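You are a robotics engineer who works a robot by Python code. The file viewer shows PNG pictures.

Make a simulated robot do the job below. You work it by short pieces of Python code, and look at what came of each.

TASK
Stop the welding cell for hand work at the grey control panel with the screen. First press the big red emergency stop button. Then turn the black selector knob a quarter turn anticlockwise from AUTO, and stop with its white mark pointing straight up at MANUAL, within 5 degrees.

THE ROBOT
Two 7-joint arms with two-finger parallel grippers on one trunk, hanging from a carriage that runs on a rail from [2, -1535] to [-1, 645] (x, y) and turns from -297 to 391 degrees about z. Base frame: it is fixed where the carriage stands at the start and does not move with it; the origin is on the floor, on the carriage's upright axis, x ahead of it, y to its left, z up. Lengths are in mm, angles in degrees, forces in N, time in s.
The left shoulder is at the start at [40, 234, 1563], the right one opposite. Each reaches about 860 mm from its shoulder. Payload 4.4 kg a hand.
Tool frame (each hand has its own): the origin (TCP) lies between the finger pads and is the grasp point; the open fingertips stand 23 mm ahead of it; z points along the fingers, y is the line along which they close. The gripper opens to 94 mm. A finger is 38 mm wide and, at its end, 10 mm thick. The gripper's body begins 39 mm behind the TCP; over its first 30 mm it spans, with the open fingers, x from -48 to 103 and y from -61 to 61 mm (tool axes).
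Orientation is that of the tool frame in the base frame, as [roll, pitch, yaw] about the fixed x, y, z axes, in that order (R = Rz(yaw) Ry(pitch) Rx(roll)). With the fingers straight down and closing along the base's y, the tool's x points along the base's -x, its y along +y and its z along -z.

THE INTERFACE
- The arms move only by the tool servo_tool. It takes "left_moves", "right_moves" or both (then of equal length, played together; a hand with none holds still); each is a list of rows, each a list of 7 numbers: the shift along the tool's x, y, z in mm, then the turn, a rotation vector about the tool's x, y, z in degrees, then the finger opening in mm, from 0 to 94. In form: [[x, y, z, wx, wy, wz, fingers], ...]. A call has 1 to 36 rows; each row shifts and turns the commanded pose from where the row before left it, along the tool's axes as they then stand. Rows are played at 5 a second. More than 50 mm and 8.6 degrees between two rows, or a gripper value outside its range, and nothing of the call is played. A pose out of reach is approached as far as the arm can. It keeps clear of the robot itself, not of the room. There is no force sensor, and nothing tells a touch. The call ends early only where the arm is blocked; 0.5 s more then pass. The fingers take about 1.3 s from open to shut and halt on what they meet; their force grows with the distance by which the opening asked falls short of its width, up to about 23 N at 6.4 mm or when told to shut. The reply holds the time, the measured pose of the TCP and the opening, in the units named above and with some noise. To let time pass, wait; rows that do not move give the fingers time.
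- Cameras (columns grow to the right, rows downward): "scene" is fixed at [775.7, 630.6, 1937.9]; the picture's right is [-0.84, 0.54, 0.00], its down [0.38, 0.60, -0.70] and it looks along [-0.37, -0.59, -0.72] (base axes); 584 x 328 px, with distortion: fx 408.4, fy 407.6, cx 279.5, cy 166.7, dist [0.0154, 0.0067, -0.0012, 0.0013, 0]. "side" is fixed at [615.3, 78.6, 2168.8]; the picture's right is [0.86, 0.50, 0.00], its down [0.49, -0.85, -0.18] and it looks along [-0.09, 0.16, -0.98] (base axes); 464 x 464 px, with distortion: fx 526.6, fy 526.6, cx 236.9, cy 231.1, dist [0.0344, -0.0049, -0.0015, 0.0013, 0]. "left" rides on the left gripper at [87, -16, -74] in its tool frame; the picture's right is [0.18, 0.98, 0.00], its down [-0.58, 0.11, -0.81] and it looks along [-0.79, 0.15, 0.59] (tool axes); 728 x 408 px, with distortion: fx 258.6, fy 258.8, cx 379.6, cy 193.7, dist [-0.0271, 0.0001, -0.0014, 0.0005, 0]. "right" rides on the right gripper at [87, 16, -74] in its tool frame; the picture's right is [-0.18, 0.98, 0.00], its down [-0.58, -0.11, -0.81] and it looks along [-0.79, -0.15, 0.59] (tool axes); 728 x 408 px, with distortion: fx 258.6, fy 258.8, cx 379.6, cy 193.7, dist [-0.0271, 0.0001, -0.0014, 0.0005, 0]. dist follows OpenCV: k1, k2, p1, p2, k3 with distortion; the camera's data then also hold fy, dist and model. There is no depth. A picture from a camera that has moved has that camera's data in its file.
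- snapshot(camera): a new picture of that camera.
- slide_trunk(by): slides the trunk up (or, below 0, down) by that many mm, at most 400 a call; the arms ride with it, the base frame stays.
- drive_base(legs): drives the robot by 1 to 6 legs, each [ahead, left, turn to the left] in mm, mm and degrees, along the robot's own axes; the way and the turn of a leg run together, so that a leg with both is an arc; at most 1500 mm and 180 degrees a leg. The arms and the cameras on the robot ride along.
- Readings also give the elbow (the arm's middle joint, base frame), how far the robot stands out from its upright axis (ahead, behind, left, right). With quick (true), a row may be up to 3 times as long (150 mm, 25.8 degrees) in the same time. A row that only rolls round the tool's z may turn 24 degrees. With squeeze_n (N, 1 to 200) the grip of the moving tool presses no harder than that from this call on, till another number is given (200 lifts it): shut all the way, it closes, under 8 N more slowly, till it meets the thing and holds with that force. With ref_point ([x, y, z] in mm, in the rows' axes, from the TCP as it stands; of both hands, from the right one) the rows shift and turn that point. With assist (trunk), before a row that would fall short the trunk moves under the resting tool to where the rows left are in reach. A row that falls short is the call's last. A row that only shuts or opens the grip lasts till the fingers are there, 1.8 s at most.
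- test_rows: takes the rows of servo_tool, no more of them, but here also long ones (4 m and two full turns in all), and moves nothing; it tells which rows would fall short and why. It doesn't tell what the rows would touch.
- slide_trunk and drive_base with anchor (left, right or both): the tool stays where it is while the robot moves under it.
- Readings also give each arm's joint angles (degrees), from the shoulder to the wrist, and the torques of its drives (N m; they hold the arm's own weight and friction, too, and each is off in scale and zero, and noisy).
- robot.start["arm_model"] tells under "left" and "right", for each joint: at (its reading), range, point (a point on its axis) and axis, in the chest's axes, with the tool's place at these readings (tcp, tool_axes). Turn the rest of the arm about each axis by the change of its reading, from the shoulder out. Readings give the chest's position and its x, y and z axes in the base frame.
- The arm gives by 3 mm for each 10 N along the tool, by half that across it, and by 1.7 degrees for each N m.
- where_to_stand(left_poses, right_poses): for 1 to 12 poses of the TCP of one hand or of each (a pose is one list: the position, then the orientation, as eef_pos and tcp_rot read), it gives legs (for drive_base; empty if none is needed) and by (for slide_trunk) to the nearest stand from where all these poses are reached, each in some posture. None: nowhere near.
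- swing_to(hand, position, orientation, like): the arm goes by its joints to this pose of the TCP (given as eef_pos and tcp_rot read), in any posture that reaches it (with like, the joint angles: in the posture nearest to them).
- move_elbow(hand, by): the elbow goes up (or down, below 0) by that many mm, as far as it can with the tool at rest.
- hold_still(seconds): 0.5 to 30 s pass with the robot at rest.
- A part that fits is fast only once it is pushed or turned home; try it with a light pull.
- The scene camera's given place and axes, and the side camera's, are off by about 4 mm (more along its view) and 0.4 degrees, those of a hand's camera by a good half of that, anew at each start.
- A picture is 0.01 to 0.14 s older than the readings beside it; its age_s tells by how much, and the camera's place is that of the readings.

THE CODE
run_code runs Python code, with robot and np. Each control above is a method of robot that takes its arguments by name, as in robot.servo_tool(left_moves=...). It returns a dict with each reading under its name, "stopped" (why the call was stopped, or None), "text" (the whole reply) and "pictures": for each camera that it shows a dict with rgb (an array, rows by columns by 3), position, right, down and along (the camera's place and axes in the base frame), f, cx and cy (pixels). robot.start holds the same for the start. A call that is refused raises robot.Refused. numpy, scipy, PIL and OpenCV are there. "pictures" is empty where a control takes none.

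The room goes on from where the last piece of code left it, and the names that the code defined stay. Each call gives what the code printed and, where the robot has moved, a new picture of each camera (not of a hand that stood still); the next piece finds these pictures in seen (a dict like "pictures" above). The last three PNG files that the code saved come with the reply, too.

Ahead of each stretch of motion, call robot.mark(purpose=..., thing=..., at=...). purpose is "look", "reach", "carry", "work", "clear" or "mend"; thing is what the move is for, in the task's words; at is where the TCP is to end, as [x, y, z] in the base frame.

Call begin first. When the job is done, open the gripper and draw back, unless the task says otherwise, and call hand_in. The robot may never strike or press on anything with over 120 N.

Request:
begin()

```text
The code runs in /workdir/runs/start0.
time_s: 0.0
left_eef_pos: [385.8, 348.1, 1533.1]
left_tcp_rot: [180.0, -0.2, 179.9]
left_grip_width: 93.9
left_joint angles: [-16.0, 124.4, 22.1, 123.7, 119.5, -74.6, 41.2]
left_joint torques: [6.77, 10.6, 7.79, -3.76, -0.08, 0.06, -0.21]
left_elbow: [127.5, 539.0, 1768.3]
right_eef_pos: [445.6, -49.9, 1536.2]
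right_tcp_rot: [179.9, 0.0, -179.9]
right_grip_width: 93.8
right_joint angles: [91.6, 22.7, -69.3, 107.6, -81.9, 109.7, -93.5]
right_joint torques: [17.88, 0.12, 8.02, 0.55, 0.09, 0.1, 0.06]
right_elbow: [397.3, -352.1, 1584.6]
trunk travel left (down, up): [-700.0, 70.0]
robot x, y, heading: [0.2, 2.5, 0.2]
stands out: [494.0, 94.0, 622.0, 423.0]
chest position: [0.9, 0.2, 1562.2]
chest axes: [[1.0, 0.0, 0.0], [0.0, 1.0, 0.0], [0.0, 0.0, 1.0]]
at 0 s; pictures: scene, right, left, side
```

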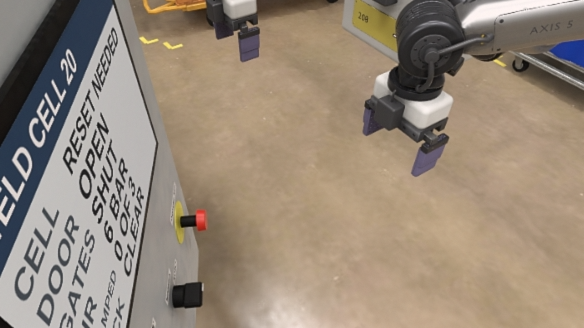

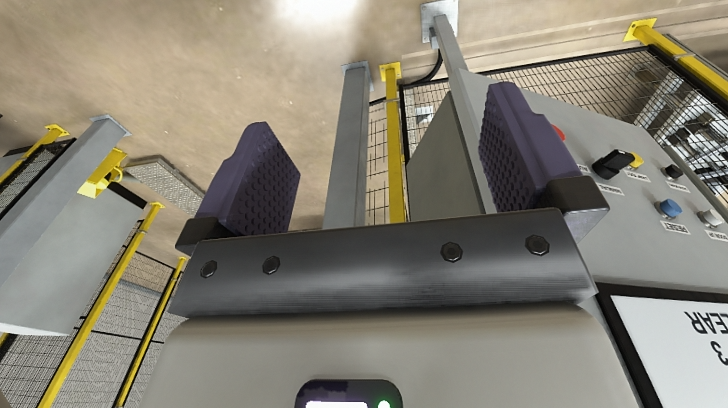

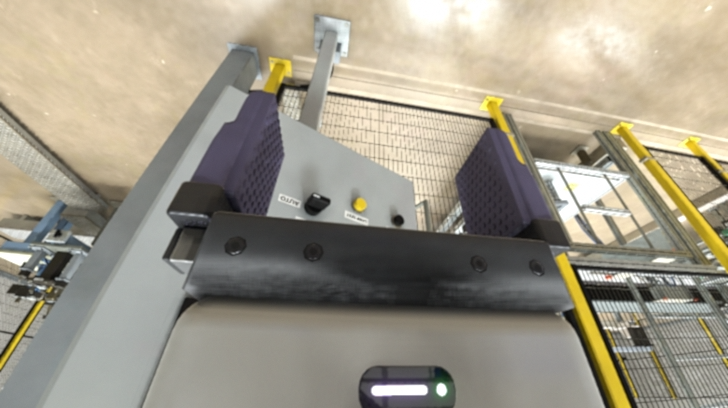

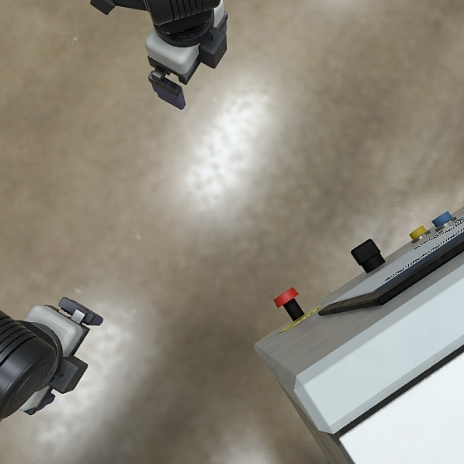

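```python
import numpy as np, cv2, json
from PIL import Image
st=robot.start
print(st.keys())
for k,v in st['pictures'].items():
    print(k,{a:(b if a!='rgb' else b.shape) for a,b in v.items()})
print(st['arm_model'])
print(st['text'])
def save(p,name,s=2,box=None):
    im=p['rgb'] if isinstance(p,dict) else p
    if box: im=im[box[1]:box[3],box[0]:box[2]]
    im=cv2.resize(np.ascontiguousarray(im),None,fx=s,fy=s,interpolation=cv2.INTER_CUBIC)
    Image.fromarray(im).save(name)
P0=st['pictures']
save(P0['scene'],'a.png',6,(120,170,260,328))
save(P0['side'],'b.png',5,(240,190,464,380))
save(P0['right'],'c.png',5,(500,70,728,300))
```

```text
dict_keys(['stopped', 'text', 'time_s', 'left_eef_pos', 'left_tcp_rot', 'left_grip_width', 'left_joint angles', 'left_joint torques', 'left_elbow', 'right_eef_pos', 'right_tcp_rot', 'right_grip_width', 'right_joint angles', 'right_joint torques', 'right_elbow', 'trunk travel left (down, up)', 'robot x, y, heading', 'stands out', 'chest position', 'chest axes', 'pictures', 'arm_model'])
scene {'position': array([ 775.7,  630.6, 1937.9]), 'right': array([-0.8439,  0.5365,  0.    ]), 'down': array([ 0.3846,  0.605 , -0.6972]), 'along': array([-0.3741, -0.5883, -0.7169]), 'f': 408.4, 'cx': 279.5, 'cy': 166.7, 'fy': 407.6, 'dist': array([ 0.0154,  0.0067, -0.0012,  0.0013,  0.    ]), 'model': 'radial', 'age_s': 0.125, 'rgb': (328, 584, 3)}
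right {'position': array([ 357.8,  -33.3, 1607.9]), 'right': array([0.1836, 0.983 , 0.0012]), 'down': array([ 0.5817, -0.1095,  0.806 ]), 'along': array([ 0.7925, -0.1472, -0.5919]), 'f': 258.6, 'cx': 379.6, 'cy': 193.7, 'fy': 258.8, 'dist': array([-0.0271,  0.0001, -0.0014,  0.0005,  0.    ]), 'model': 'radial', 'age_s': 0.107, 'rgb': (408, 728, 3)}
left {'position': array([ 298.2,  333. , 1609.5]), 'right': array([-1.837e-01,  9.830e-01,  5.000e-04]), 'down': array([0.5815, 0.1082, 0.8063]), 'along': array([ 0.7926,  0.1485, -0.5915]), 'f': 258.6, 'cx': 379.6, 'cy': 193.7, 'fy': 258.8, 'dist': array([-0.0271,  0.0001, -0.0014,  0.0005,  0.    ]), 'model': 'radial', 'age_s': 0.112, 'rgb': (408, 728, 3)}
side {'position': array([ 615.3,   78.6, 2168.8]), 'right': array([0.8645, 0.5026, 0.    ]), 'down': array([ 0.494 , -0.8498, -0.1836]), 'along': array([-0.0923,  0.1588, -0.983 ]), 'f': 526.6, 'cx': 236.9, 'cy': 231.1, 'fy': 526.6, 'dist': array([ 0.0344, -0.0049, -0.0015,  0.0013,  0.    ]), 'model': 'radial', 'age_s': 0.13, 'rgb': (464, 464, 3)}
{'left': {'at': [-15.99, 124.36, 22.13, 123.71, 119.54, -74.64, 41.2], 'range': [[-66.0, 170.0], [-23.0, 147.0], [-147.0, 147.0], [2.0, 144.0], [-164.0, 164.0], [-115.0, 115.0], [-172.0, 172.0]], 'point': [[40.0, 161.4, 0.0], [40.0, 234.4, 0.0], [57.5, 327.1, 61.0], [128.7, 536.9, 204.6], [225.3, 488.5, 191.9], [386.0, 348.0, 133.3], [386.0, 348.0, 78.3]], 'axis': [[0.0, -1.0, 0.0], [0.9613, 0.0, -0.2754], [-0.1554, -0.8255, -0.5425], [0.1516, 0.5228, -0.8389], [-0.7258, 0.635, 0.2645], [-0.6585, -0.7526, -0.0003], [-0.0005, 0.0, 1.0]], 'slides': [False, False, False, False, False, False, False], 'tcp': [386.0, 348.0, -28.7], 'tool_axes': [[-1.0, -0.0002, -0.0005], [-0.0002, 1.0, 0.0], [0.0005, 0.0, -1.0]]}, 'right': {'at': [91.55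, 22.71, -69.33, 107.56, -81.87, 109.72, -93.47], 'range': [[-66.0, 170.0], [-23.0, 147.0], [-147.0, 147.0], [2.0, 144.0], [-164.0, 164.0], [-115.0, 115.0], [-172.0, 172.0]], 'point': [[40.0, -161.4, 0.0], [40.0, -234.3, 0.0], [143.6, -277.7, 2.8], [396.3, -351.9, 20.7], [433.1, -257.4, 60.1], [445.7, -49.5, 135.0], [445.7, -49.5, 80.0]], 'axis': [[0.0, -1.0, 0.0], [0.0271, 0.0, -0.9996], [0.9222, -0.386, 0.025], [-0.1616, -0.3256, 0.9316], [0.0569, 0.9394, 0.3381], [-0.9982, 0.0605, -0.0001], [0.0002, 0.0007, -1.0]], 'slides': [False, False, False, False, False, False, False], 'tcp': [445.7, -49.4, -27.0], 'tool_axes': [[-1.0, 0.0001, -0.0002], [0.0001, 1.0, 0.0007], [0.0002, 0.0007, -1.0]]}}
time_s: 0.0
left_eef_pos: [385.8, 348.1, 1533.1]
left_tcp_rot: [180.0, -0.2, 179.9]
left_grip_width: 93.9
left_joint angles: [-16.0, 124.4, 22.1, 123.7, 119.5, -74.6, 41.2]
left_joint torques: [6.77, 10.6, 7.79, -3.76, -0.08, 0.06, -0.21]
left_elbow: [127.5, 539.0, 1768.3]
right_eef_pos: [445.6, -49.9, 1536.2]
right_tcp_rot: [179.9, 0.0, -179.9]
right_grip_width: 93.8
right_joint angles: [91.6, 22.7, -69.3, 107.6, -81.9, 109.7, -93.5]
right_joint torques: [17.88, 0.12, 8.02, 0.55, 0.09, 0.1, 0.06]
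right_elbow: [397.3, -352.1, 1584.6]
trunk travel left (down, up): [-700.0, 70.0]
robot x, y, heading: [0.2, 2.5, 0.2]
stands out: [494.0, 94.0, 622.0, 423.0]
chest position: [0.9, 0.2, 1562.2]
chest axes: [[1.0, 0.0, 0.0], [0.0, 1.0, 0.0], [0.0, 0.0, 1.0]]
at 0 s; pictures: a.png, b.png, c.png
```

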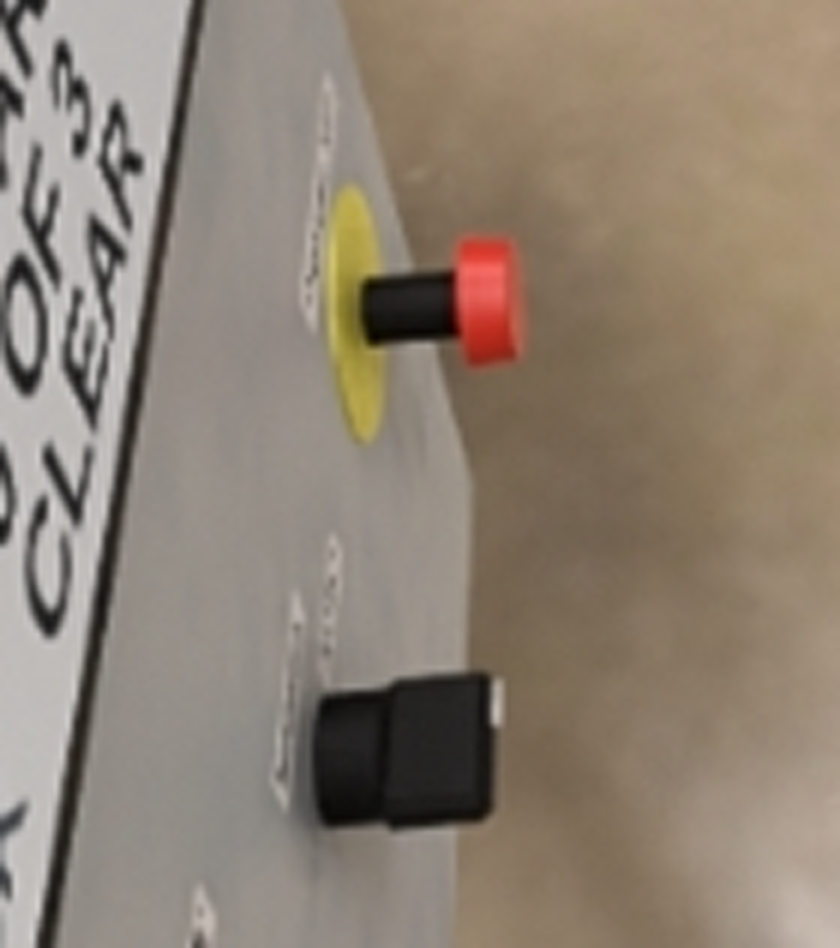

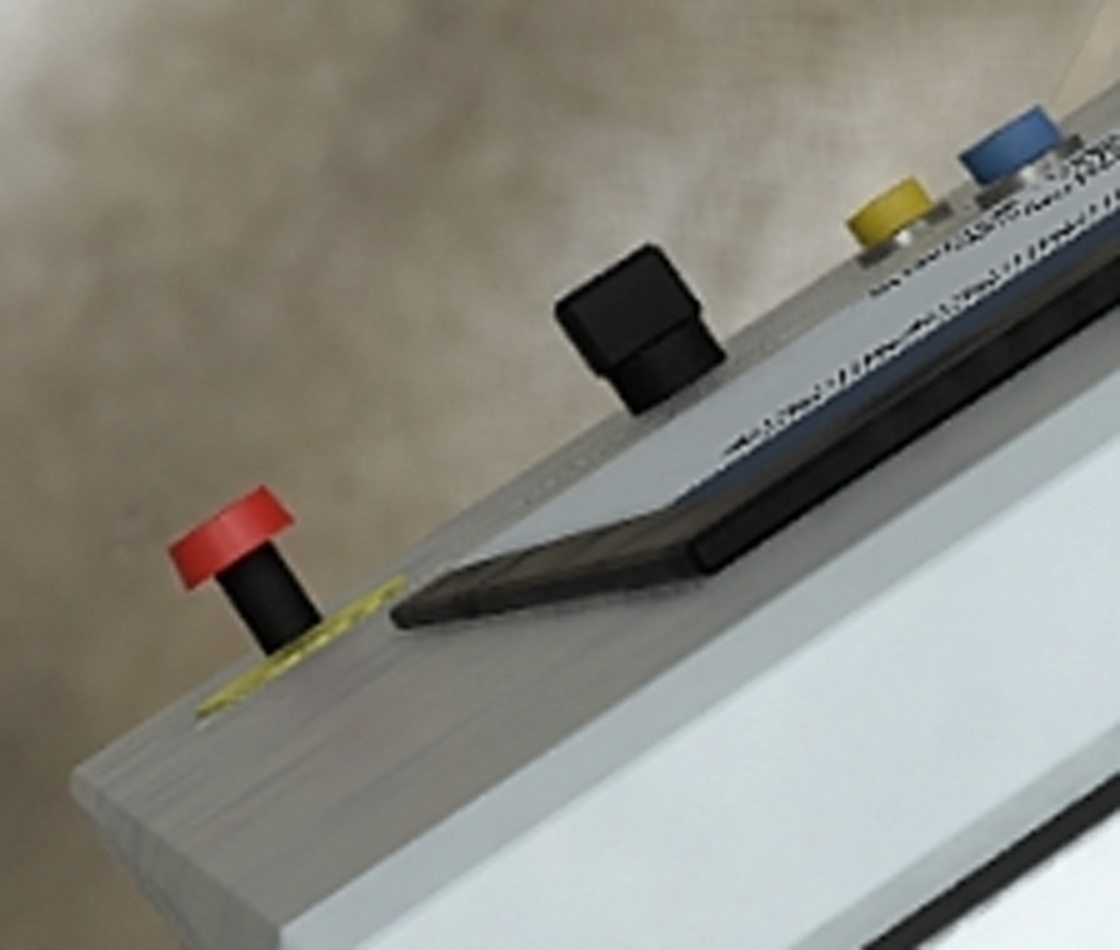

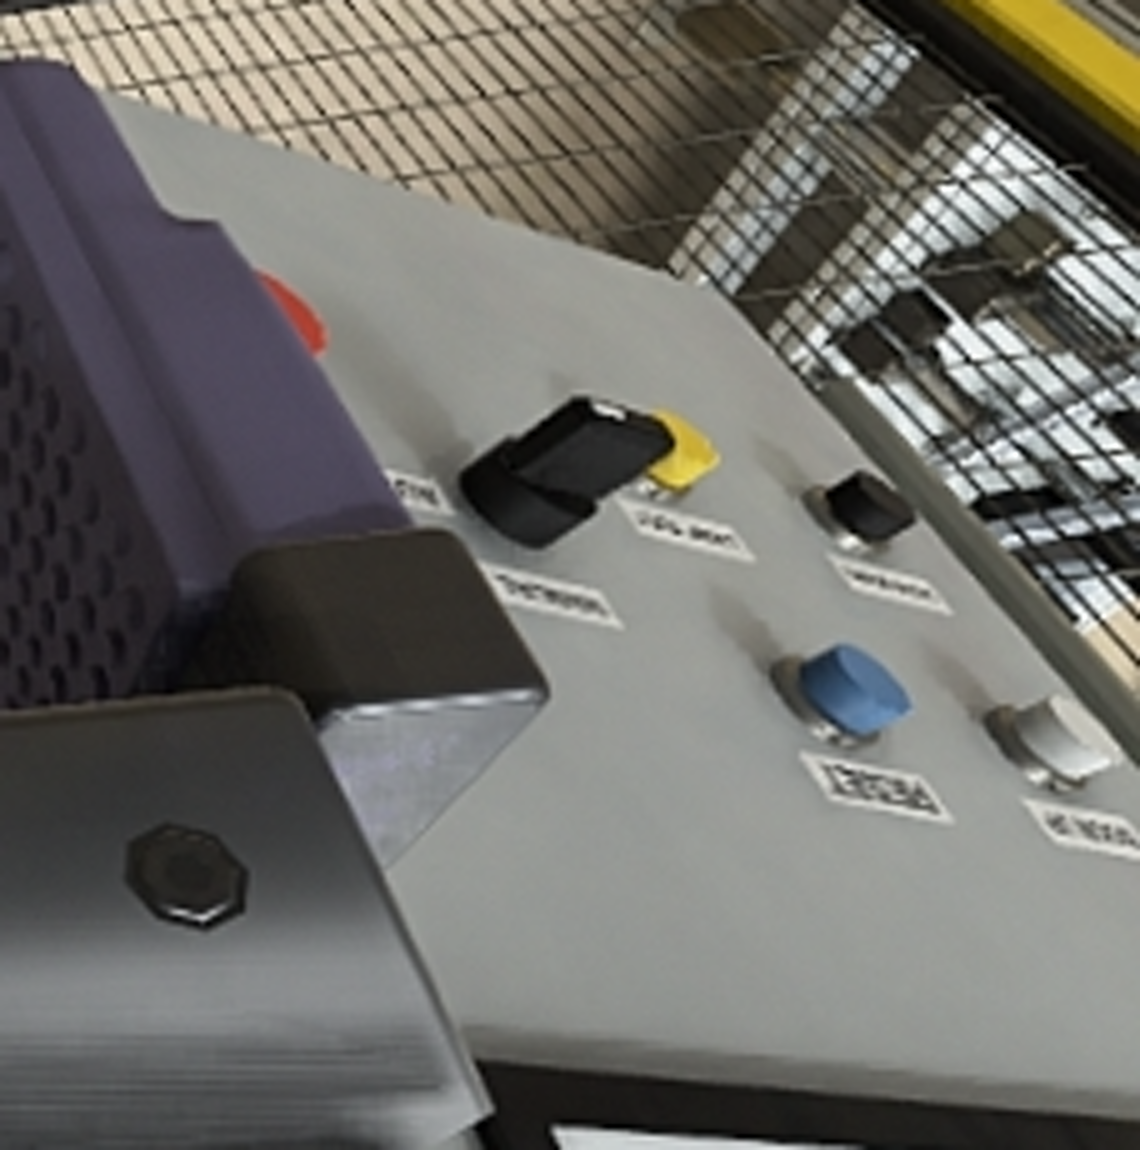

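```python
from scipy.spatial.transform import Rotation as Rot
def Kmat(p): return np.array([[p['f'],0,p['cx']],[0,p['fy'],p['cy']],[0,0,1.]])
def Rc(p): return np.stack([p['right'],p['down'],p['along']],1)
def ray(p,u,v):
    n=cv2.undistortPoints(np.array([[[u,v]]],float),Kmat(p),np.array(p['dist'],float))[0,0]
    d=Rc(p)@np.array([n[0],n[1],1]); return np.array(p['position'],float),d/np.linalg.norm(d)
def proj(p,X):
    X=np.atleast_2d(np.array(X,float)); c=(X-p['position'])@Rc(p)
    return cv2.projectPoints(c,np.zeros(3),np.zeros(3),Kmat(p),np.array(p['dist'],float))[0][:,0]
def tri(obs):
    A=np.zeros((3,3));b=np.zeros(3);R=[]
    for p,u,v in obs:
        o,d=ray(p,u,v);M=np.eye(3)-np.outer(d,d);A+=M;b+=M@o;R.append((o,M))
    X=np.linalg.solve(A,b)
    return X.round(1),[round(float(np.linalg.norm(M@(X-o))),1) for o,M in R]
def un(x,y,s,box): return box[0]+(x+.5)/s-.5, box[1]+(y+.5)/s-.5
S=lambda x,y:(P0['scene'],*un(x,y,6,(120,170)))
D=lambda x,y:(P0['side'],*un(x,y,5,(240,190)))
Rr=lambda x,y:(P0['right'],*un(x,y,5,(500,70)))
print('red face',tri([S(513,300),D(216,517)]))
print('red base',tri([S(357,312),D(300,648)]))
print('knob face',tri([S(492,747),D(602,274),Rr(627,425)]))
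print('knob base',tri([S(325,760),D(683,388)]))
print('yellow',tri([D(882,200),Rr(690,445)]))
print('blue',tri([D(1001,130),Rr(873,680)]))
save(P0['left'],'a.png',6,(255,130,435,240))
save(P0['scene'],'b.png',3)
save(P0['side'],'c.png',3)
```

```text
red face (array([ 647.8,  165.9, 1321.2]), [2.3, 2.3])
red base (array([ 690.7,  143.3, 1320.3]), [2.5, 2.5])
knob face (array([ 716.2,  298.9, 1319.4]), [2.0, 4.1, 2.5])
knob base (array([ 756.6,  277.8, 1320.8]), [3.1, 3.1])
yellow (array([ 794.7,  385.4, 1269.1]), [4.5, 4.5])
blue (array([ 794.6,  385.9, 1377.2]), [3.8, 3.8])
at 0 s; pictures: a.png, b.png, c.png
```

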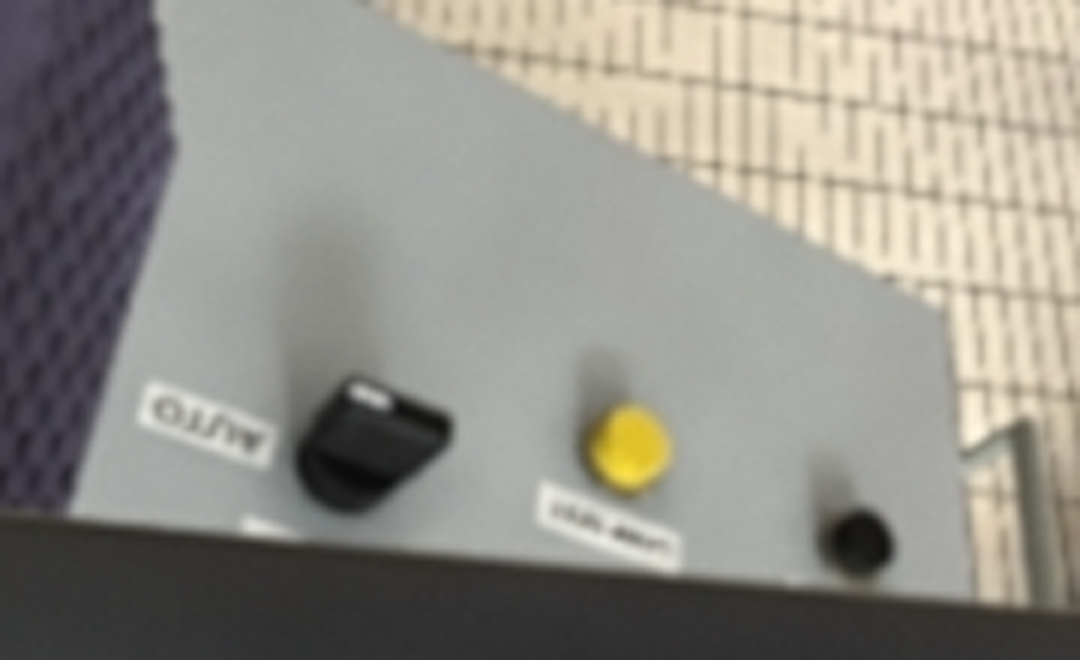

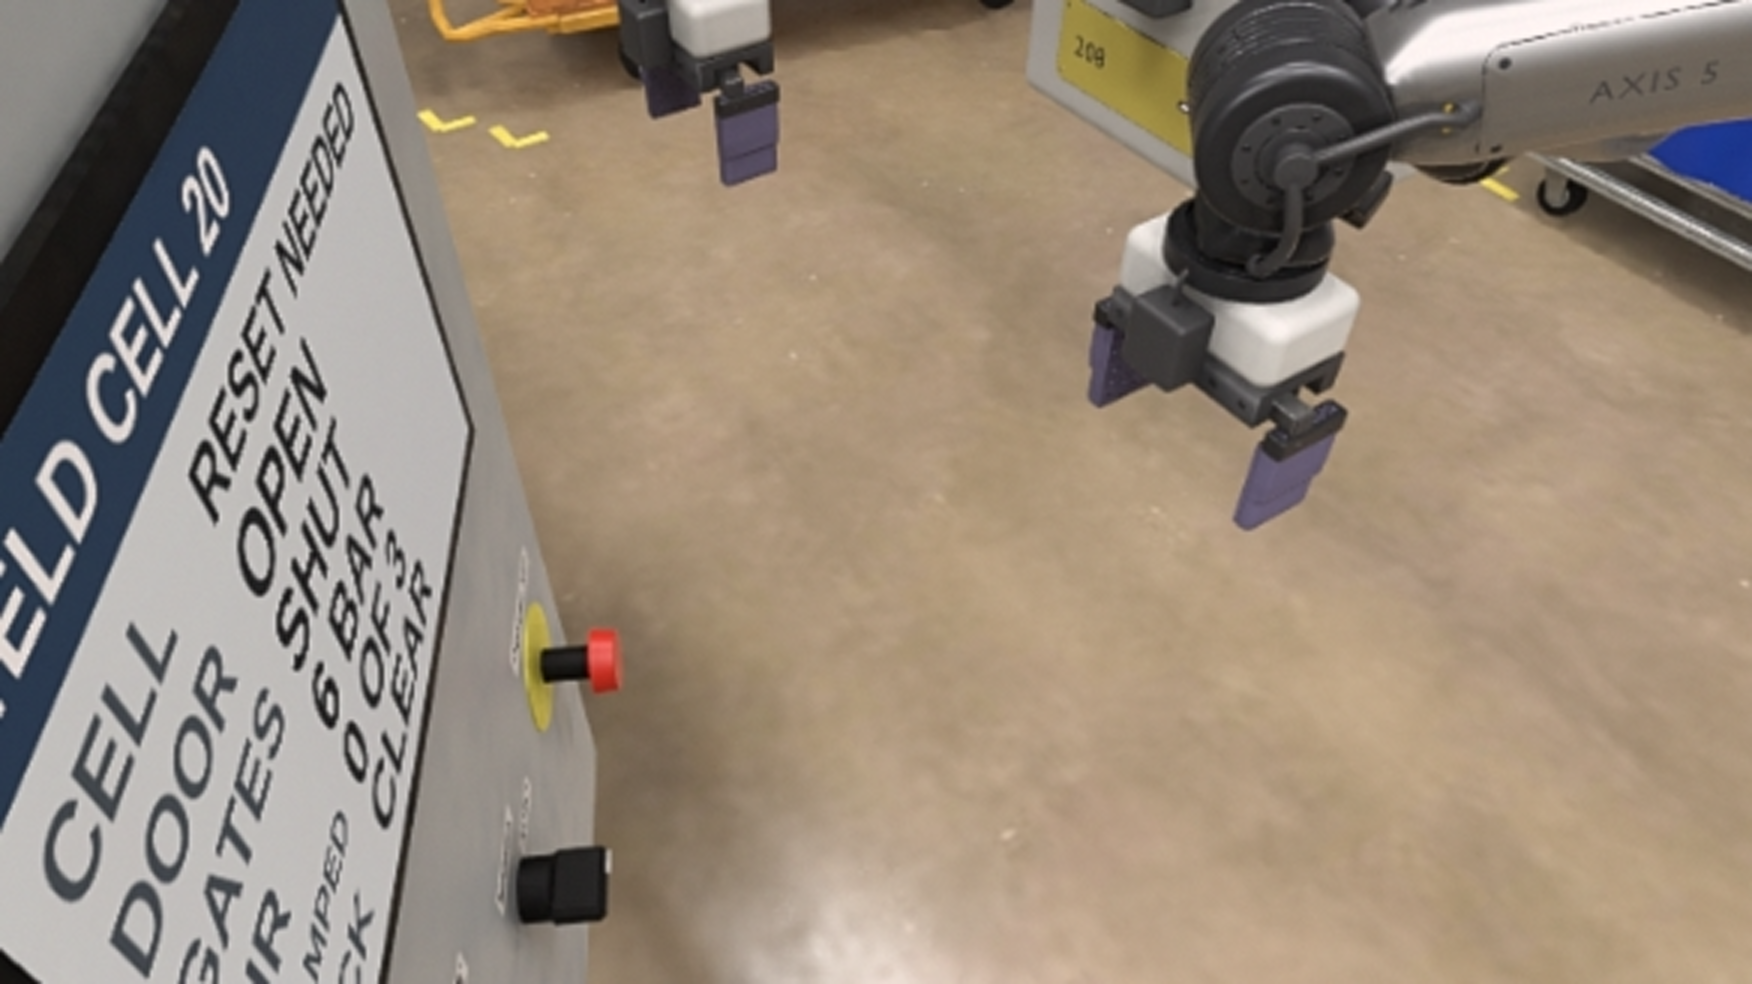

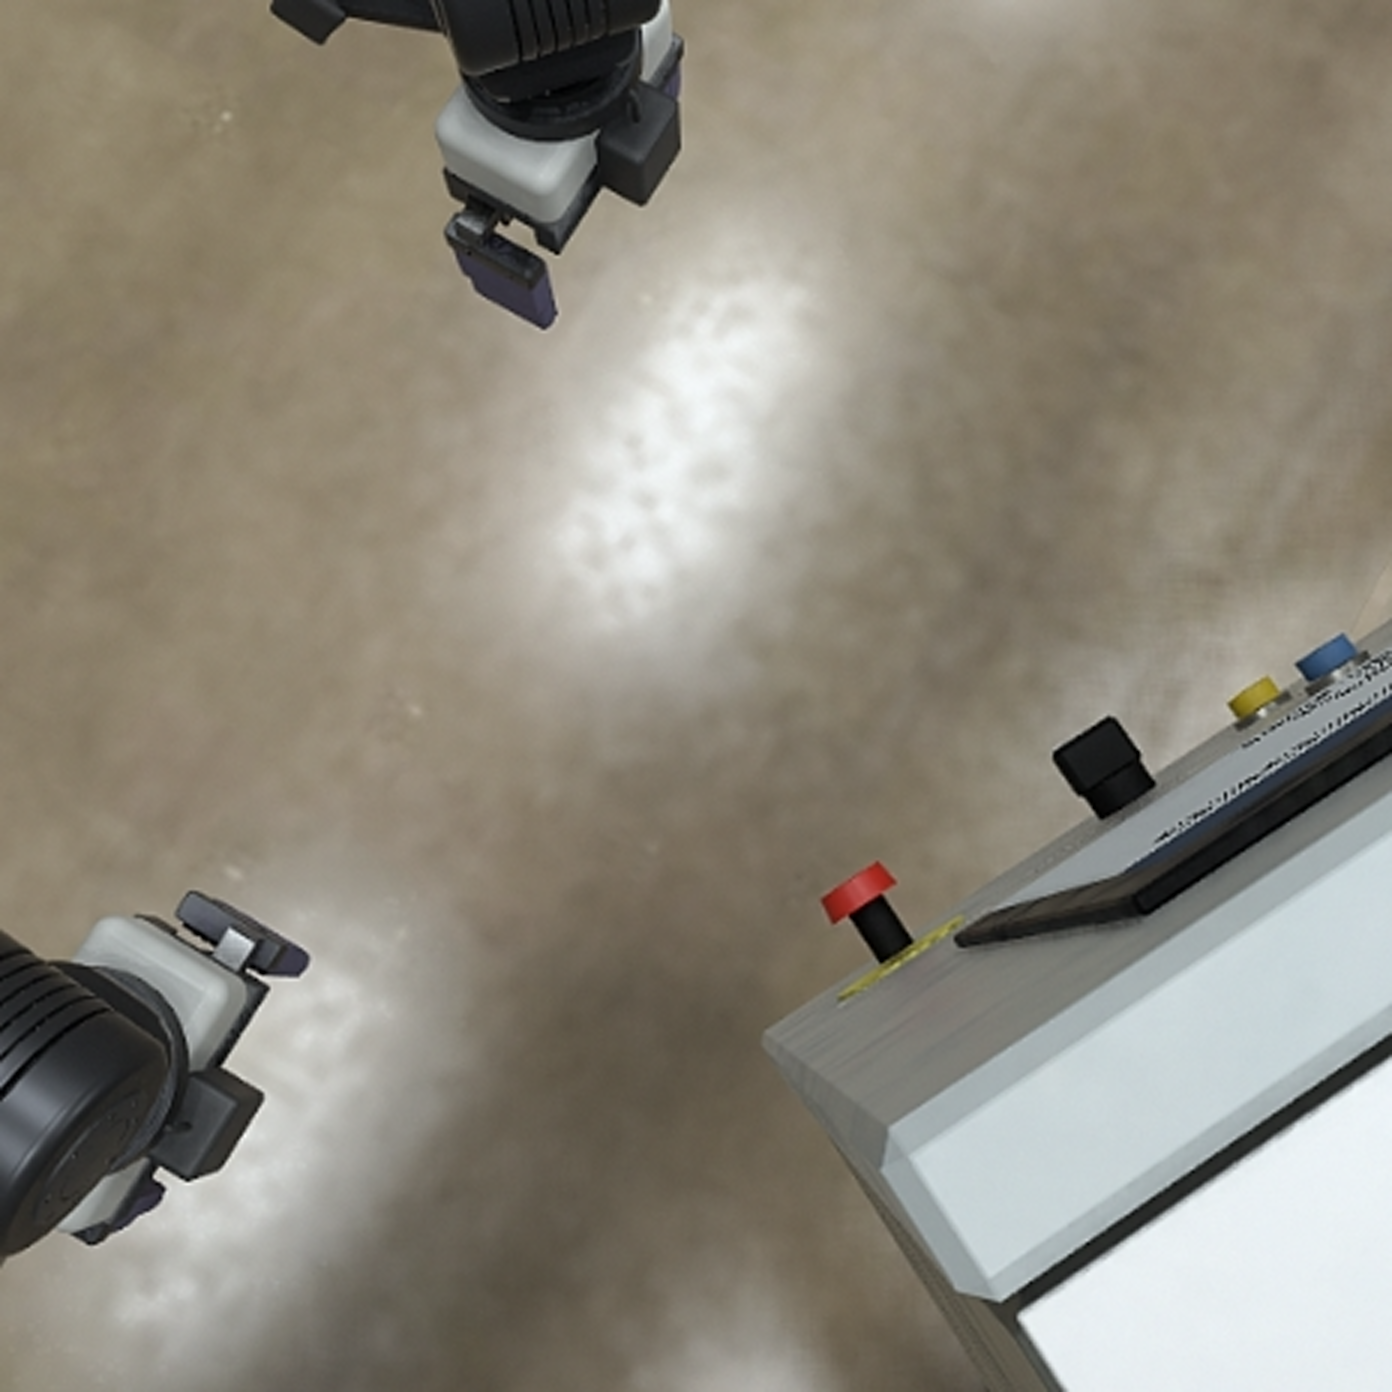

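```python
Lf=lambda x,y:(P0['left'],*un(x,y,6,(255,130)))
print('mark',tri([S(498,702),Rr(608,410),Lf(368,394)]))
print('knob face',tri([S(492,747),D(602,274),Rr(627,425),Lf(400,408)]))
print('yellow',tri([D(882,200),Rr(690,445),Lf(632,443)]))
print('black',tri([Rr(880,497),Lf(864,538)]))
ang=np.radians(-27.3)
n=np.array([np.cos(ang),np.sin(ang),0]); l=np.array([-n[1],n[0],0]); up=np.array([0,0,1.])
RED=np.array([647.8,165.9,1321.]); KN=np.array([716.2,298.9,1320.])
def pose(r,h='left'): return np.array(r[h+'_eef_pos'],float),Rot.from_euler('xyz',r[h+'_tcp_rot'],degrees=True)
def ori(roll):
    # roll 0: camera below; + = clockwise seen from the robot
    x=-up; z=n; y=np.cross(z,x)
    return Rot.from_matrix(np.stack([x,y,z],1))*Rot.from_euler('z',roll,degrees=True)
def rows_from(p0,R0,way):
    rows=[];p,R=p0,R0
    for q,Q,g in way:
        rows.append([*map(float,R.inv().apply(q-p)),*map(float,(R.inv()*Q).as_rotvec(degrees=True)),float(g)]);p,R=q,Q
    return rows
def ease(N):
    # flat speed with soft ends
    v=np.ones(N); 
    if N>=6: v[0]=v[-1]=.4; v[1]=v[-2]=.8
    elif N>=3: v[0]=v[-1]=.6
    return np.cumsum(v)/v.sum()
def line(p0,R0,g0,p1,R1,g1,N,c=None):
    rv=(R0.inv()*R1).as_rotvec();w=[]
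    for s in ease(N):
        q=p0+(p1-p0)*s if c is None else (1-s)**2*p0+2*s*(1-s)*c+s*s*p1
        w.append((q,R0*Rot.from_rotvec(rv*s),g0+(g1-g0)*s))
    return w
p0,R0=pose(st)
for roll in (0,90,-90):
    R1=ori(roll); print(roll,R1.as_matrix()[:,0].round(2),np.degrees((R0.inv()*R1).magnitude()))
for roll in (90,-90):
    R1=ori(roll)
    w=line(p0,R0,94,RED-n*90,R1,0,19)
    w+=line(RED-n*90,R1,0,RED,R1,0,2)+line(RED,R1,0,RED-n*70,R1,0,2)+line(RED-n*70,R1,0,KN-n*70,R1,40,4)+line(KN-n*70,R1,40,KN,R1,40,2)
    rows=rows_from(p0,R0,w)+[[0,0,0,0,0,-23,0]]*4
    try:
        t=robot.test_rows(left_moves=rows);print(roll,t['text'])
    except robot.Refused as e: print('ref',e)
```

```text
mark (array([ 706.6,  288.5, 1321.9]), [0.9, 2.9, 2.6])
knob face (array([ 716.2,  298.4, 1320.5]), [2.1, 3.8, 3.1, 1.8])
yellow (array([ 792.8,  381.8, 1273.2]), [4.0, 5.8, 2.5])
black (array([ 836. ,  481.9, 1276.7]), [3.2, 3.2])
0 [ 0.  0. -1.] 93.3588523421134
90 [ 0.46  0.89 -0.  ] 136.89476903869365
-90 [-0.46 -0.89 -0.  ] 105.84314552073141
90 left hand would fall short: row 16, 17, 18, 19, 20, 21, 22, 23, 24, 25, 26, 27, 28, 29, 30, 31, 32, 33 (row 16: joint 1, 2 at its end (1 is at the shoulder); short by 8.0 mm and 3.0 degrees; another posture of the arm reaches the last pose; with assist the robot looks for a place from which the rows are in reach)
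-90 left hand would fall short: row 13, 14, 15, 16, 17, 18, 19, 20, 21, 22, 23, 24, 25, 26, 27, 28, 29, 30, 31, 32, 33 (row 13: joint 1, 7 at its end (1 is at the shoulder); short by 5.0 mm and 1.0 degrees; another posture of the arm reaches the last pose; with assist the robot looks for a place from which the rows are in reach)
at 0 s; pictures: scene, side
```

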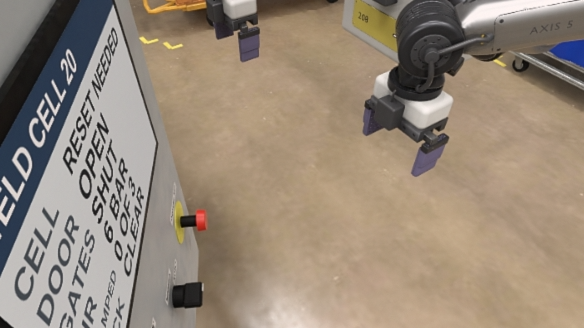

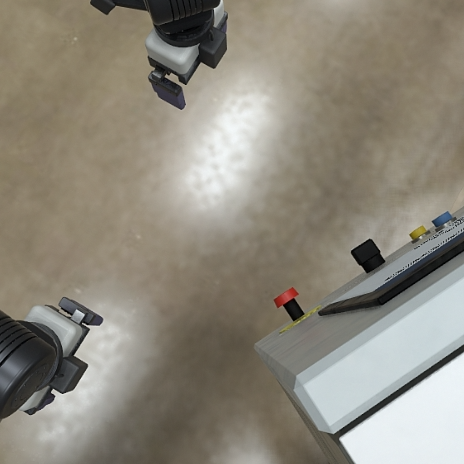

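```python
from scipy.optimize import least_squares
AM=st['arm_model']
def fk(q,h='left',chest=np.array([0.9,0.2,1562.2]),pts=False):
    m=AM[h];R=np.eye(3);t=np.zeros(3);P=[]
    for i in range(7):
        a=np.array(m['axis'][i]);a/=np.linalg.norm(a);c=np.array(m['point'][i])
        P.append(R@c+t+chest)
        Ri=Rot.from_rotvec(a*np.radians(q[i]-m['at'][i])).as_matrix()
        t=t+R@(c-Ri@c);R=R@Ri
    p=R@np.array(m['tcp'])+t+chest;T=Rot.from_matrix(R@np.array(m['tool_axes']).T)
    return (p,T,np.array(P)) if pts else (p,T)
def ik(p,R,q0,h='left',w=0.02,chest=np.array([0.9,0.2,1562.2])):
    rg=np.array(AM[h]['range']);q0=np.array(q0,float)
    def f(q):
        a,A=fk(q,h,chest);return np.r_[a-p,(R.inv()*A).as_rotvec(degrees=True)*4,(q-q0)*w]
    s=least_squares(f,np.clip(q0,rg[:,0]+.1,rg[:,1]-.1),bounds=(rg[:,0],rg[:,1]))
    return s.x,np.linalg.norm(s.fun[:6])
qs=np.array(st['left_joint angles'])
print(fk(qs)[0],fk(qs)[1].as_euler('xyz',degrees=True))
rng=np.random.default_rng(0)
np.set_printoptions(suppress=True,precision=1,linewidth=160)
for roll in (90,0,-90):
    print('roll',roll)
    rg=np.array(AM['left']['range']);sol=[]
    for k in range(14):
        q0=qs if k==0 else rng.uniform(rg[:,0],rg[:,1])
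        q,e=ik(RED-n*90,ori(roll),q0)
        if e<.5: sol.append((np.abs(q-qs).sum(),q))
    for d,q in sorted(sol,key=lambda a:a[0]): print(round(d),q,fk(q,pts=True)[2][3])
```

```text
[ 387.07799144  348.29255806 1533.40414852] [ 1.79955710e+02  5.46260485e-02 -1.79985548e+02]
roll 90
450 [   8.3   -0.9    8.5  109.9   55.5  -44.9 -138.4] [ 125.5  233.1 1196. ]
467 [ 38.1  53.1 -64.  109.9 -47.7 -25.3  16. ] [ 204.2  517.4 1376.2]
477 [  16.2  -23.    30.2  109.9   50.9  -66.4 -157.6] [ 164.5  102.8 1232.7]
477 [  16.2  -23.    30.2  109.9   50.9  -66.4 -157.6] [ 164.5  102.8 1232.7]
496 [ 62.5  55.6 -96.2 109.9 -54.9 -38.1  35.3] [ 249.5  526.3 1449.9]
541 [   8.3   -1.1    8.7  109.9 -124.5   45.1   41.4] [ 125.6  232.1 1196.1]
618 [  13.5   34.7  -24.8  109.9 -161.    15.5  108.8] [ 142.3  437.2 1262.3]
roll 0
358 [  7.6  11.4  -1.8 109.9  53.6 -33.5 -35.6] [ 120.3  307.6 1202.2]
359 [  7.7   4.3   4.1 109.9  55.2 -40.1 -43.4] [ 121.9  264.8 1196.5]
467 [  23.3   45.9  -42.5  109.9  153.    16.7 -104.5] [ 171.   488.9 1317.9]
475 [ 53.5  55.7 -84.4 109.9 126.4  33.4 -60.4] [ 233.   526.4 1423.8]
599 [  72.4   54.4 -109.2  109.9  -55.5  -43.5  131.1] [ 268.6  521.9 1479.3]
627 [  83.1   51.1 -123.9  109.9  -55.1  -50.3  137.5] [ 292.2  509.9 1514.5]
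755 [  12.2   32.1  -21.7  109.9 -152.5   16.8 -172. ] [ 137.6  423.8 1252.2]
roll -90
359 [ 10.7  28.4 -17.6 109.9  36.5 -19.2  85.8] [ 131.9  404.4 1239.5]
377 [ 48.8  55.3 -78.2 109.9 127.6  31.   26.2] [ 224.5  525.  1409.9]
380 [ 50.6  55.5 -80.6 109.9 127.1  31.9  27.5] [ 227.7  525.7 1415.3]
404 [ 62.8  55.6 -96.5 109.9 125.   38.2  35.5] [ 249.9  526.3 1450.7]
539 [ 25.2  47.3 -45.6 109.9 -32.  -17.8 172. ] [ 176.   494.7 1327. ]
642 [  32.4   51.1  -56.1  109.9  -43.1  -22.  -172. ] [ 192.4  509.9 1356.1]
663 [  14.    35.6  -25.9  109.9 -164.    15.2  -67.5] [ 143.9  441.4 1265.8]
663 [  14.    35.6  -25.9  109.9 -164.    15.2  -67.5] [ 143.9  441.3 1265.8]
695 [  75.9   53.6 -113.8  109.9  -55.5  -45.6 -136.9] [ 275.7  519.  1490.1]
at 0 s; pictures: none, as the robot has not moved
```

```python
R1=ori(-90)
PRE=RED-n*110
cands={'down':[8,5,4,110,55,-40,47],'mid':[10.7,28.4,-17.6,109.9,36.5,-19.2,85.8],'out':[48.8,55.3,-78.2,109.9,127.6,31,26.2],'out2':[62.8,55.6,-96.5,109.9,125,38.2,35.5]}
for k,q0 in cands.items():
    q,e=ik(PRE,R1,q0);print(k,q,round(e,2))
    w=[]
    for s in np.linspace(0,1,9):
        p,T,P=fk(qs+(q-qs)*s,pts=True);print('  ',p,P[3],T.as_matrix()[:,2].round(2)*10)
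    qq=q
    for X in (RED,KN-n*70,KN):
        qq,e=ik(X,R1,qq);print('   ->',qq,round(e,2))
    for s in ease(22):
        p,T=fk(qs+(q-qs)*s);w.append((p,T,94*(1-s)))
    w+=line(PRE,R1,0,RED,R1,0,2)+line(RED,R1,0,KN-n*70,R1,40,4)+line(KN-n*70,R1,40,KN,R1,40,2)
    rows=rows_from(p0,R0,w)+[[0,0,0,0,0,-23,0]]*4
    print(robot.test_rows(left_moves=rows)['text'])
```

```text
down [  5.1   5.6   4.9 112.8  56.3 -40.2  47.2] 0.0
   [ 387.1  348.3 1533.4] [ 129.7  537.  1767. ] [  0.   0. -10.]
   [ 405.9  382.  1510.1] [ 100.7  583.9 1687.2] [ 1.7 -1.8 -9.7]
   [ 423.3  405.9 1478.2] [  77.6  607.1 1596.2] [ 3.4 -3.3 -8.8]
   [ 440.8  416.4 1440. ] [  62.6  604.7 1500.9] [ 4.9 -4.4 -7.5]
   [ 459.8  410.4 1399.4] [  56.8  577.1 1408.4] [ 6.2 -5.  -6. ]
   [ 480.8  386.3 1361.5] [  60.   526.1 1325.8] [ 7.2 -5.3 -4.4]
   [ 503.8  344.3 1332.1] [  70.9  455.2 1259.4] [ 8.  -5.3 -2.9]
   [ 527.6  286.4 1316.9] [  87.   369.2 1214.4] [ 8.5 -5.  -1.4]
   [ 550.1  216.4 1321. ] [ 105.2  273.9 1194. ] [ 8.9 -4.6 -0. ]
   -> [ 19.1   0.7   0.2  94.6  52.9 -35.7  43.6] 0.0
   -> [ 21.8  13.1  12.4  86.2  76.  -45.1  29.3] 0.01
   -> [ 31.2   9.8   9.4  73.2  75.5 -42.   23.5] 0.0
every row is in reach
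mid [  7.6  30.  -16.1 112.8  36.8 -19.   86.3] 0.0
   [ 387.1  348.3 1533.4] [ 129.7  537.  1767. ] [  0.   0. -10.]
   [ 413.   387.2 1506.5] [ 104.4  576.8 1704.1] [ 2.  -1.2 -9.7]
   [ 435.7  415.8 1472.3] [  84.4  601.2 1632.5] [ 3.8 -2.2 -9. ]
   [ 456.6  429.7 1432.9] [  71.3  609.1 1556.1] [ 5.3 -2.9 -8. ]
   [ 477.1  425.5 1392. ] [  66.1  600.2 1478.8] [ 6.6 -3.4 -6.7]
   [ 497.7  401.2 1354.7] [  68.7  574.7 1404.8] [ 7.6 -3.8 -5.2]
   [ 518.2  356.6 1326.8] [  78.7  533.9 1338.1] [ 8.4 -4.1 -3.6]
   [ 536.7  293.7 1314. ] [  94.5  479.6 1282.3] [ 8.8 -4.4 -1.9]
   [ 550.1  216.4 1321. ] [ 114.2  414.3 1240.4] [ 8.9 -4.6  0. ]
   -> [ 23.6  21.8 -24.   94.6  37.  -17.3  83. ] 0.0
   -> [ 20.6  25.   -1.7  86.2  86.3 -31.6  32.7] 0.03
   -> [ 30.8  19.3  -4.8  73.1  86.6 -31.2  26.4] 0.0
left hand would fall short: row 15, 16, 17, 18, 19, 20, 21, 22, 23, 24, 25, 26, 27, 28, 29, 30, 31, 32, 33, 34 (row 15: joint 1, 7 at its end (1 is at the shoulder); short by 8.0 mm and 2.0 degrees; another posture of the arm reaches the last pose; with assist the robot looks for a place from which the rows are in reach)
out [ 47.3  57.9 -78.1 112.8 126.2  31.9  27. ] 0.0
   [ 387.1  348.3 1533.4] [ 129.7  537.  1767. ] [  0.   0. -10.]
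   [ 402.9  374.  1509.2] [  95.2  568.7 1725.6] [ 1.6 -2.5 -9.5]
   [ 422.1  390.7 1482.1] [  72.4  591.7 1674.9] [ 3.4 -4.4 -8.3]
   [ 444.6  396.2 1452. ] [  63.5  605.4 1619.1] [ 5.1 -5.6 -6.5]
   [ 469.5  388.  1420.1] [  69.4  609.3 1562.8] [ 6.5 -6.  -4.7]
   [ 495.3  364.4 1388.6] [  89.3  603.7 1510.4] [ 7.5 -5.9 -3. ]
   [ 519.4  325.7 1360.1] [ 121.6  588.9 1466.3] [ 8.2 -5.5 -1.6]
   [ 538.6  274.5 1337.2] [ 163.2  565.8 1433.5] [ 8.6 -5.  -0.6]
   [ 550.1  216.4 1321. ] [ 210.5  535.6 1414.4] [ 8.9 -4.6 -0. ]
   -> [ 54.8  43.4 -78.7  94.6 129.9  26.3  26.1] 0.0
   -> [ 64.5  57.5 -92.7  86.2  87.8  25.2  80.2] 0.04
   -> [ 67.9  47.1 -94.3  73.1  84.   23.8  87.1] 0.01
every row is in reach
out2 [ 61.9  58.2 -96.8 112.8 123.9  39.1  35.6] 0.0
   [ 387.1  348.3 1533.4] [ 129.7  537.  1767. ] [  0.   0. -10.]
   [ 402.6  380.  1508.6] [  90.   569.1 1726.3] [ 1.8 -2.5 -9.5]
   [ 421.8  400.2 1479. ] [  65.   592.3 1674.8] [ 3.7 -4.3 -8.2]
   [ 444.8  405.6 1445.8] [  57.4  605.9 1618.1] [ 5.4 -5.4 -6.4]
   [ 471.   393.7 1411.2] [  67.8  609.4 1562.4] [ 6.8 -5.8 -4.5]
   [ 498.1  364.2 1378.9] [  94.7  603.4 1513.8] [ 7.7 -5.6 -2.9]
   [ 522.3  319.9 1352. ] [ 134.9  588.4 1477.4] [ 8.3 -5.3 -1.6]
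   [ 540.2  267.6 1332.7] [ 183.9  565.8 1456.8] [ 8.7 -4.9 -0.7]
   [ 550.1  216.4 1321. ] [ 236.3  536.7 1453.8] [ 8.9 -4.6 -0. ]
   -> [ 65.9  43.8 -95.   94.6 127.3  33.5  37.6] 0.0
   -> [  72.5   56.9 -104.7   86.2   92.5   30.2   80.3] 0.02
   -> [  73.9   46.4 -104.8   73.1   90.2   28.5   86.6] 0.0
every row is in reach
at 0 s; pictures: scene, side
```

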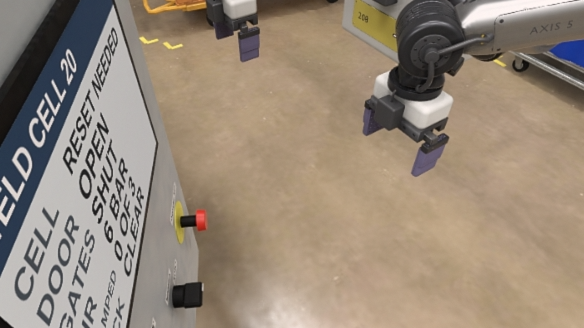

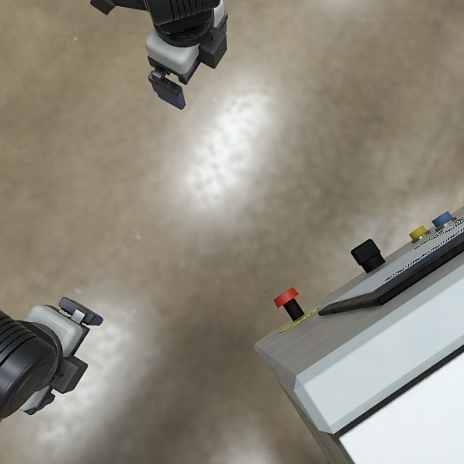

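```python
PRE=RED-n*70
def jpath(qa,qb,N,g0,g1):
    w=[]
    for s in ease(N):
        p,T=fk(qa+(qb-qa)*s);w.append((p+(p0-fk(qa)[0])*(1-s),T,g0+(g1-g0)*s))
    return w
for k,q0 in {'down':[8,5,4,110,55,-40,47],'down2':[12,10,4,105,60,-38,45],'down3':[12,0,8,105,60,-45,40],'out':cands['out'],'out2':cands['out2']}.items():
    q,e=ik(PRE,R1,q0);print(k,q)
    w=jpath(qs,q,18,94,0)
    rows=rows_from(p0,R0,w);a=np.array(rows)
    print(np.linalg.norm(a[:,:3],axis=1).max(),np.linalg.norm(a[:,3:6],axis=1).max(),np.linalg.norm(a[:,:3],axis=1).sum())
    w2=w+[(RED,R1,0),(RED-n*60,R1,0),(KN-n*70,R1,0),(KN,R1,0)]
    for sg in (-1,1):
        print('  ',sg,robot.test_rows(left_moves=rows_from(p0,R0,w2)+[[0,0,0,0,0,sg*18,0]]*14)['text'][:230])
```

```text
down [ 10.2   3.7   2.9 106.8  54.2 -39.1  46.5]
41.532824089303 7.91131399848984 479.3425875443292
   -1 left hand would fall short: row 35, 36 (row 35: joint 3, 7 at its end (1 is at the shoulder); short by 2.0 mm and 10.0 degrees; another posture of the arm reaches the last pose; with assist the robot looks for a place from which t
   1 every row is in reach
down2 [ 10.2   4.7   2.  106.8  54.1 -38.1  47.5]
41.43809859459477 7.90841676873312 479.3219904776807
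   -1 left hand would fall short: row 35, 36 (row 35: joint 3, 7 at its end (1 is at the shoulder); short by 2.0 mm and 10.0 degrees; another posture of the arm reaches the last pose; with assist the robot looks for a place from which t
   1 every row is in reach
down3 [ 10.8  -1.8   7.8 106.8  54.5 -44.2  40.9]
42.29628063095269 7.950783527935551 480.67952421925884
   -1 left hand would fall short: row 35, 36 (row 35: joint 3, 7 at its end (1 is at the shoulder); short by 2.0 mm and 10.0 degrees; another posture of the arm reaches the last pose; with assist the robot looks for a place from which t
   1 every row is in reach
out [ 50.2  52.7 -78.4 106.8 128.7  30.1  25.6]
34.468345918376635 9.789412373078552 423.1711756475506
   -1 left hand would fall short: row 35, 36 (row 35: joint 3, 7 at its end (1 is at the shoulder); short by 2.0 mm and 10.0 degrees; another posture of the arm reaches the last pose; with assist the robot looks for a place from which t
   1 every row is in reach
out2 [ 63.6  53.  -96.2 106.8 126.   37.3  35.6]
32.810536682011225 10.420980405951216 435.79797229896366
   -1 left hand would fall short: row 35, 36 (row 35: joint 3, 7 at its end (1 is at the shoulder); short by 2.0 mm and 10.0 degrees; another posture of the arm reaches the last pose; with assist the robot looks for a place from which t
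   1 every row is in reach
at 0 s; pictures: scene, side
```

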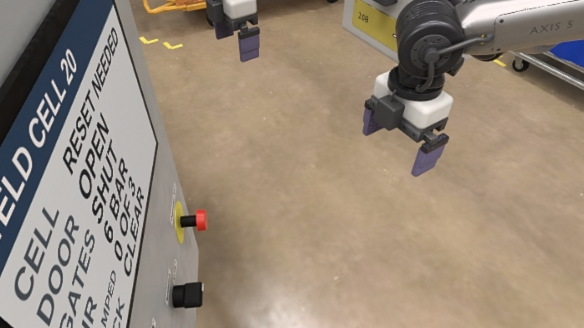

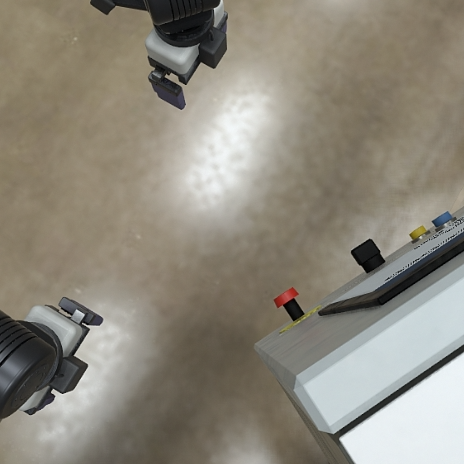

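```python
def snap(cam,k=1):
    ps=[robot.snapshot(camera=cam)['pictures'][cam] for _ in range(k)]
    p=dict(ps[-1]);p['rgb']=np.mean([a['rgb'].astype(float) for a in ps],0).round().astype(np.uint8)
    for key in ('position','right','down','along'): p[key]=np.mean([a[key] for a in ps],0)
    return p
REF={c:snap(c,3) for c in ('scene','side','right','left')}
q,e=ik(PRE,R1,cands['out'])
w=jpath(qs,q,22,94,0)
w=[(a,b,max(0,94-(94-g)*1.3)) for a,b,g in w]
rows=rows_from(p0,R0,w);a=np.array(rows)
print(np.linalg.norm(a[:,:3],axis=1).max(),np.linalg.norm(a[:,3:6],axis=1).max())
t=robot.test_rows(left_moves=rows_from(p0,R0,w+[(RED,R1,0),(RED-n*60,R1,0),(KN-n*70,R1,0),(KN,R1,0)])+[[0,0,0,0,0,-18,0]]*6)['text'];print(t)
if t.startswith('every row'):
    robot.mark(purpose='reach',thing='red emergency stop button',at=PRE.round(1).tolist())
    r=robot.servo_tool(left_moves=rows);print(r['text']);print(PRE,R1.as_euler('xyz',degrees=True))
```

```text
27.784563402223093 7.925054333967486
every row is in reach
time_s: 4.9
left_eef_pos: [587.2, 198.9, 1321.9]
left_tcp_rot: [-90.0, -0.2, -117.2]
left_grip_width: 0.0
left_joint angles: [12.0, 20.4, -12.3, 106.3, 46.6, -24.0, 69.4]
left_joint torques: [8.69, 4.04, 4.66, 11.41, 0.11, 0.65, -0.14]
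left_elbow: [142.5, 357.9, 1224.3]
right_eef_pos: [445.6, -49.7, 1536.2]
right_tcp_rot: [179.9, 0.0, -179.9]
right_grip_width: 93.8
right_joint angles: [91.5, 22.7, -69.4, 107.6, -82.0, 109.7, -93.5]
right_joint torques: [17.26, 0.59, 8.56, 0.74, 0.07, 0.03, 0.02]
right_elbow: [397.3, -352.1, 1584.6]
left joints allow a turn about the tool's z of: [360.0, -110.0]
trunk travel left (down, up): [-700.0, 70.0]
robot x, y, heading: [0.2, 2.5, 0.2]
stands out: [617.0, 94.0, 430.0, 423.0]
chest position: [0.0, 0.5, 1564.2]
chest axes: [[1.0, 0.0, 0.0], [0.0, 1.0, 0.0002], [0.0, -0.0002, 1.0]]
[ 585.6  198.  1321. ] [ -90.     0.  -117.3]
at 5 s; pictures: scene, left, side
```

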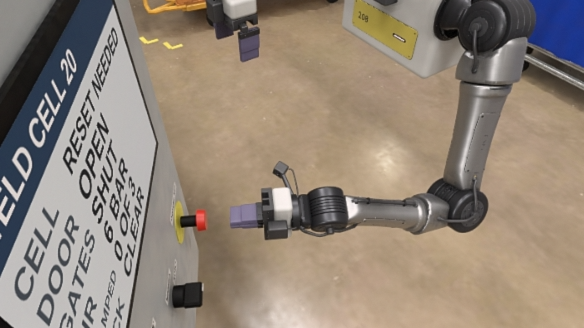

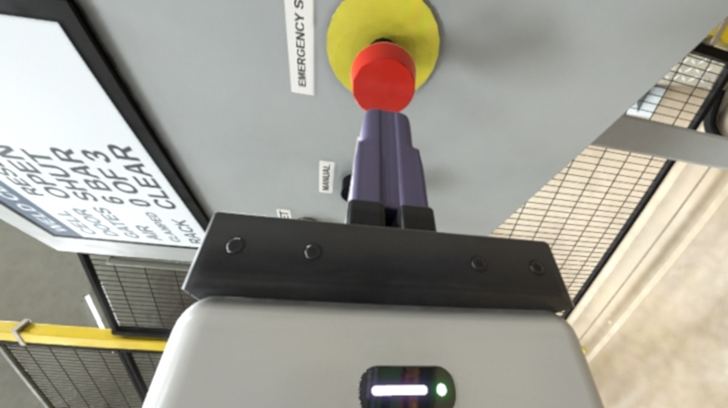

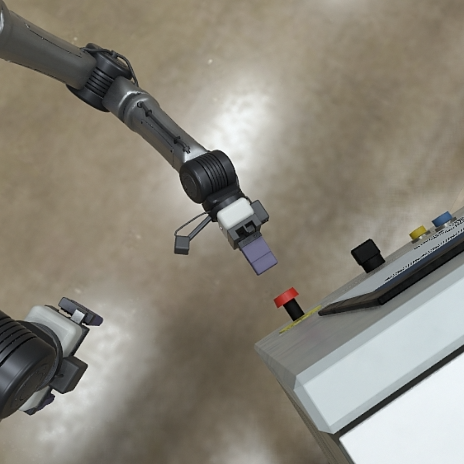

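```python
P1={c:snap(c,3) for c in ('scene','side','left')}
def meas(k=5):
    rs=[robot.snapshot(camera='side') for _ in range(k)]
    if 'left_eef_pos' not in rs[0]: return None
    p=np.mean([x['left_eef_pos'] for x in rs],0);R=Rot.from_euler('xyz',[x['left_tcp_rot'] for x in rs],degrees=True).mean()
    return p,R,np.mean([x['left_joint torques'] for x in rs],0)
m1=meas();print(m1 and (m1[0],m1[1].as_euler('xyz',degrees=True),m1[2]))
p1,Q1=m1[:2] if m1 else pose(r)
def draw(p,name,s,box,pts):
    im=cv2.resize(np.ascontiguousarray(p['rgb'][box[1]:box[3],box[0]:box[2]]),None,fx=s,fy=s,interpolation=cv2.INTER_CUBIC)
    for X,c in pts:
        for u,v in proj(p,X): cv2.circle(im,(int(round((u-box[0]+.5)*s-.5)),int(round((v-box[1]+.5)*s-.5))),2,c,-1)
    Image.fromarray(im).save(name)
def circ(C,rad,k=24): return np.array([C+rad*(np.cos(t)*l+np.sin(t)*up) for t in np.linspace(0,2*np.pi,k,endpoint=False)])
tip=lambda p,Q:p+Q.apply([[a,b,23] for a in(-19,19) for b in (-10,0,10)])
pts=[(circ(RED,18),(0,255,0)),([RED],(0,255,0)),(circ(RED+n*48,37),(0,0,255)),(tip(p1,Q1),(0,255,255))]
draw(P1['scene'],'a.png',9,(165,185,275,255),pts)
draw(P1['side'],'b.png',9,(230,235,330,340),pts)
draw(P1['left'],'c.png',5,(280,0,480,200),pts)
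```

```text
None
at 5 s; pictures: a.png, b.png, c.png
```

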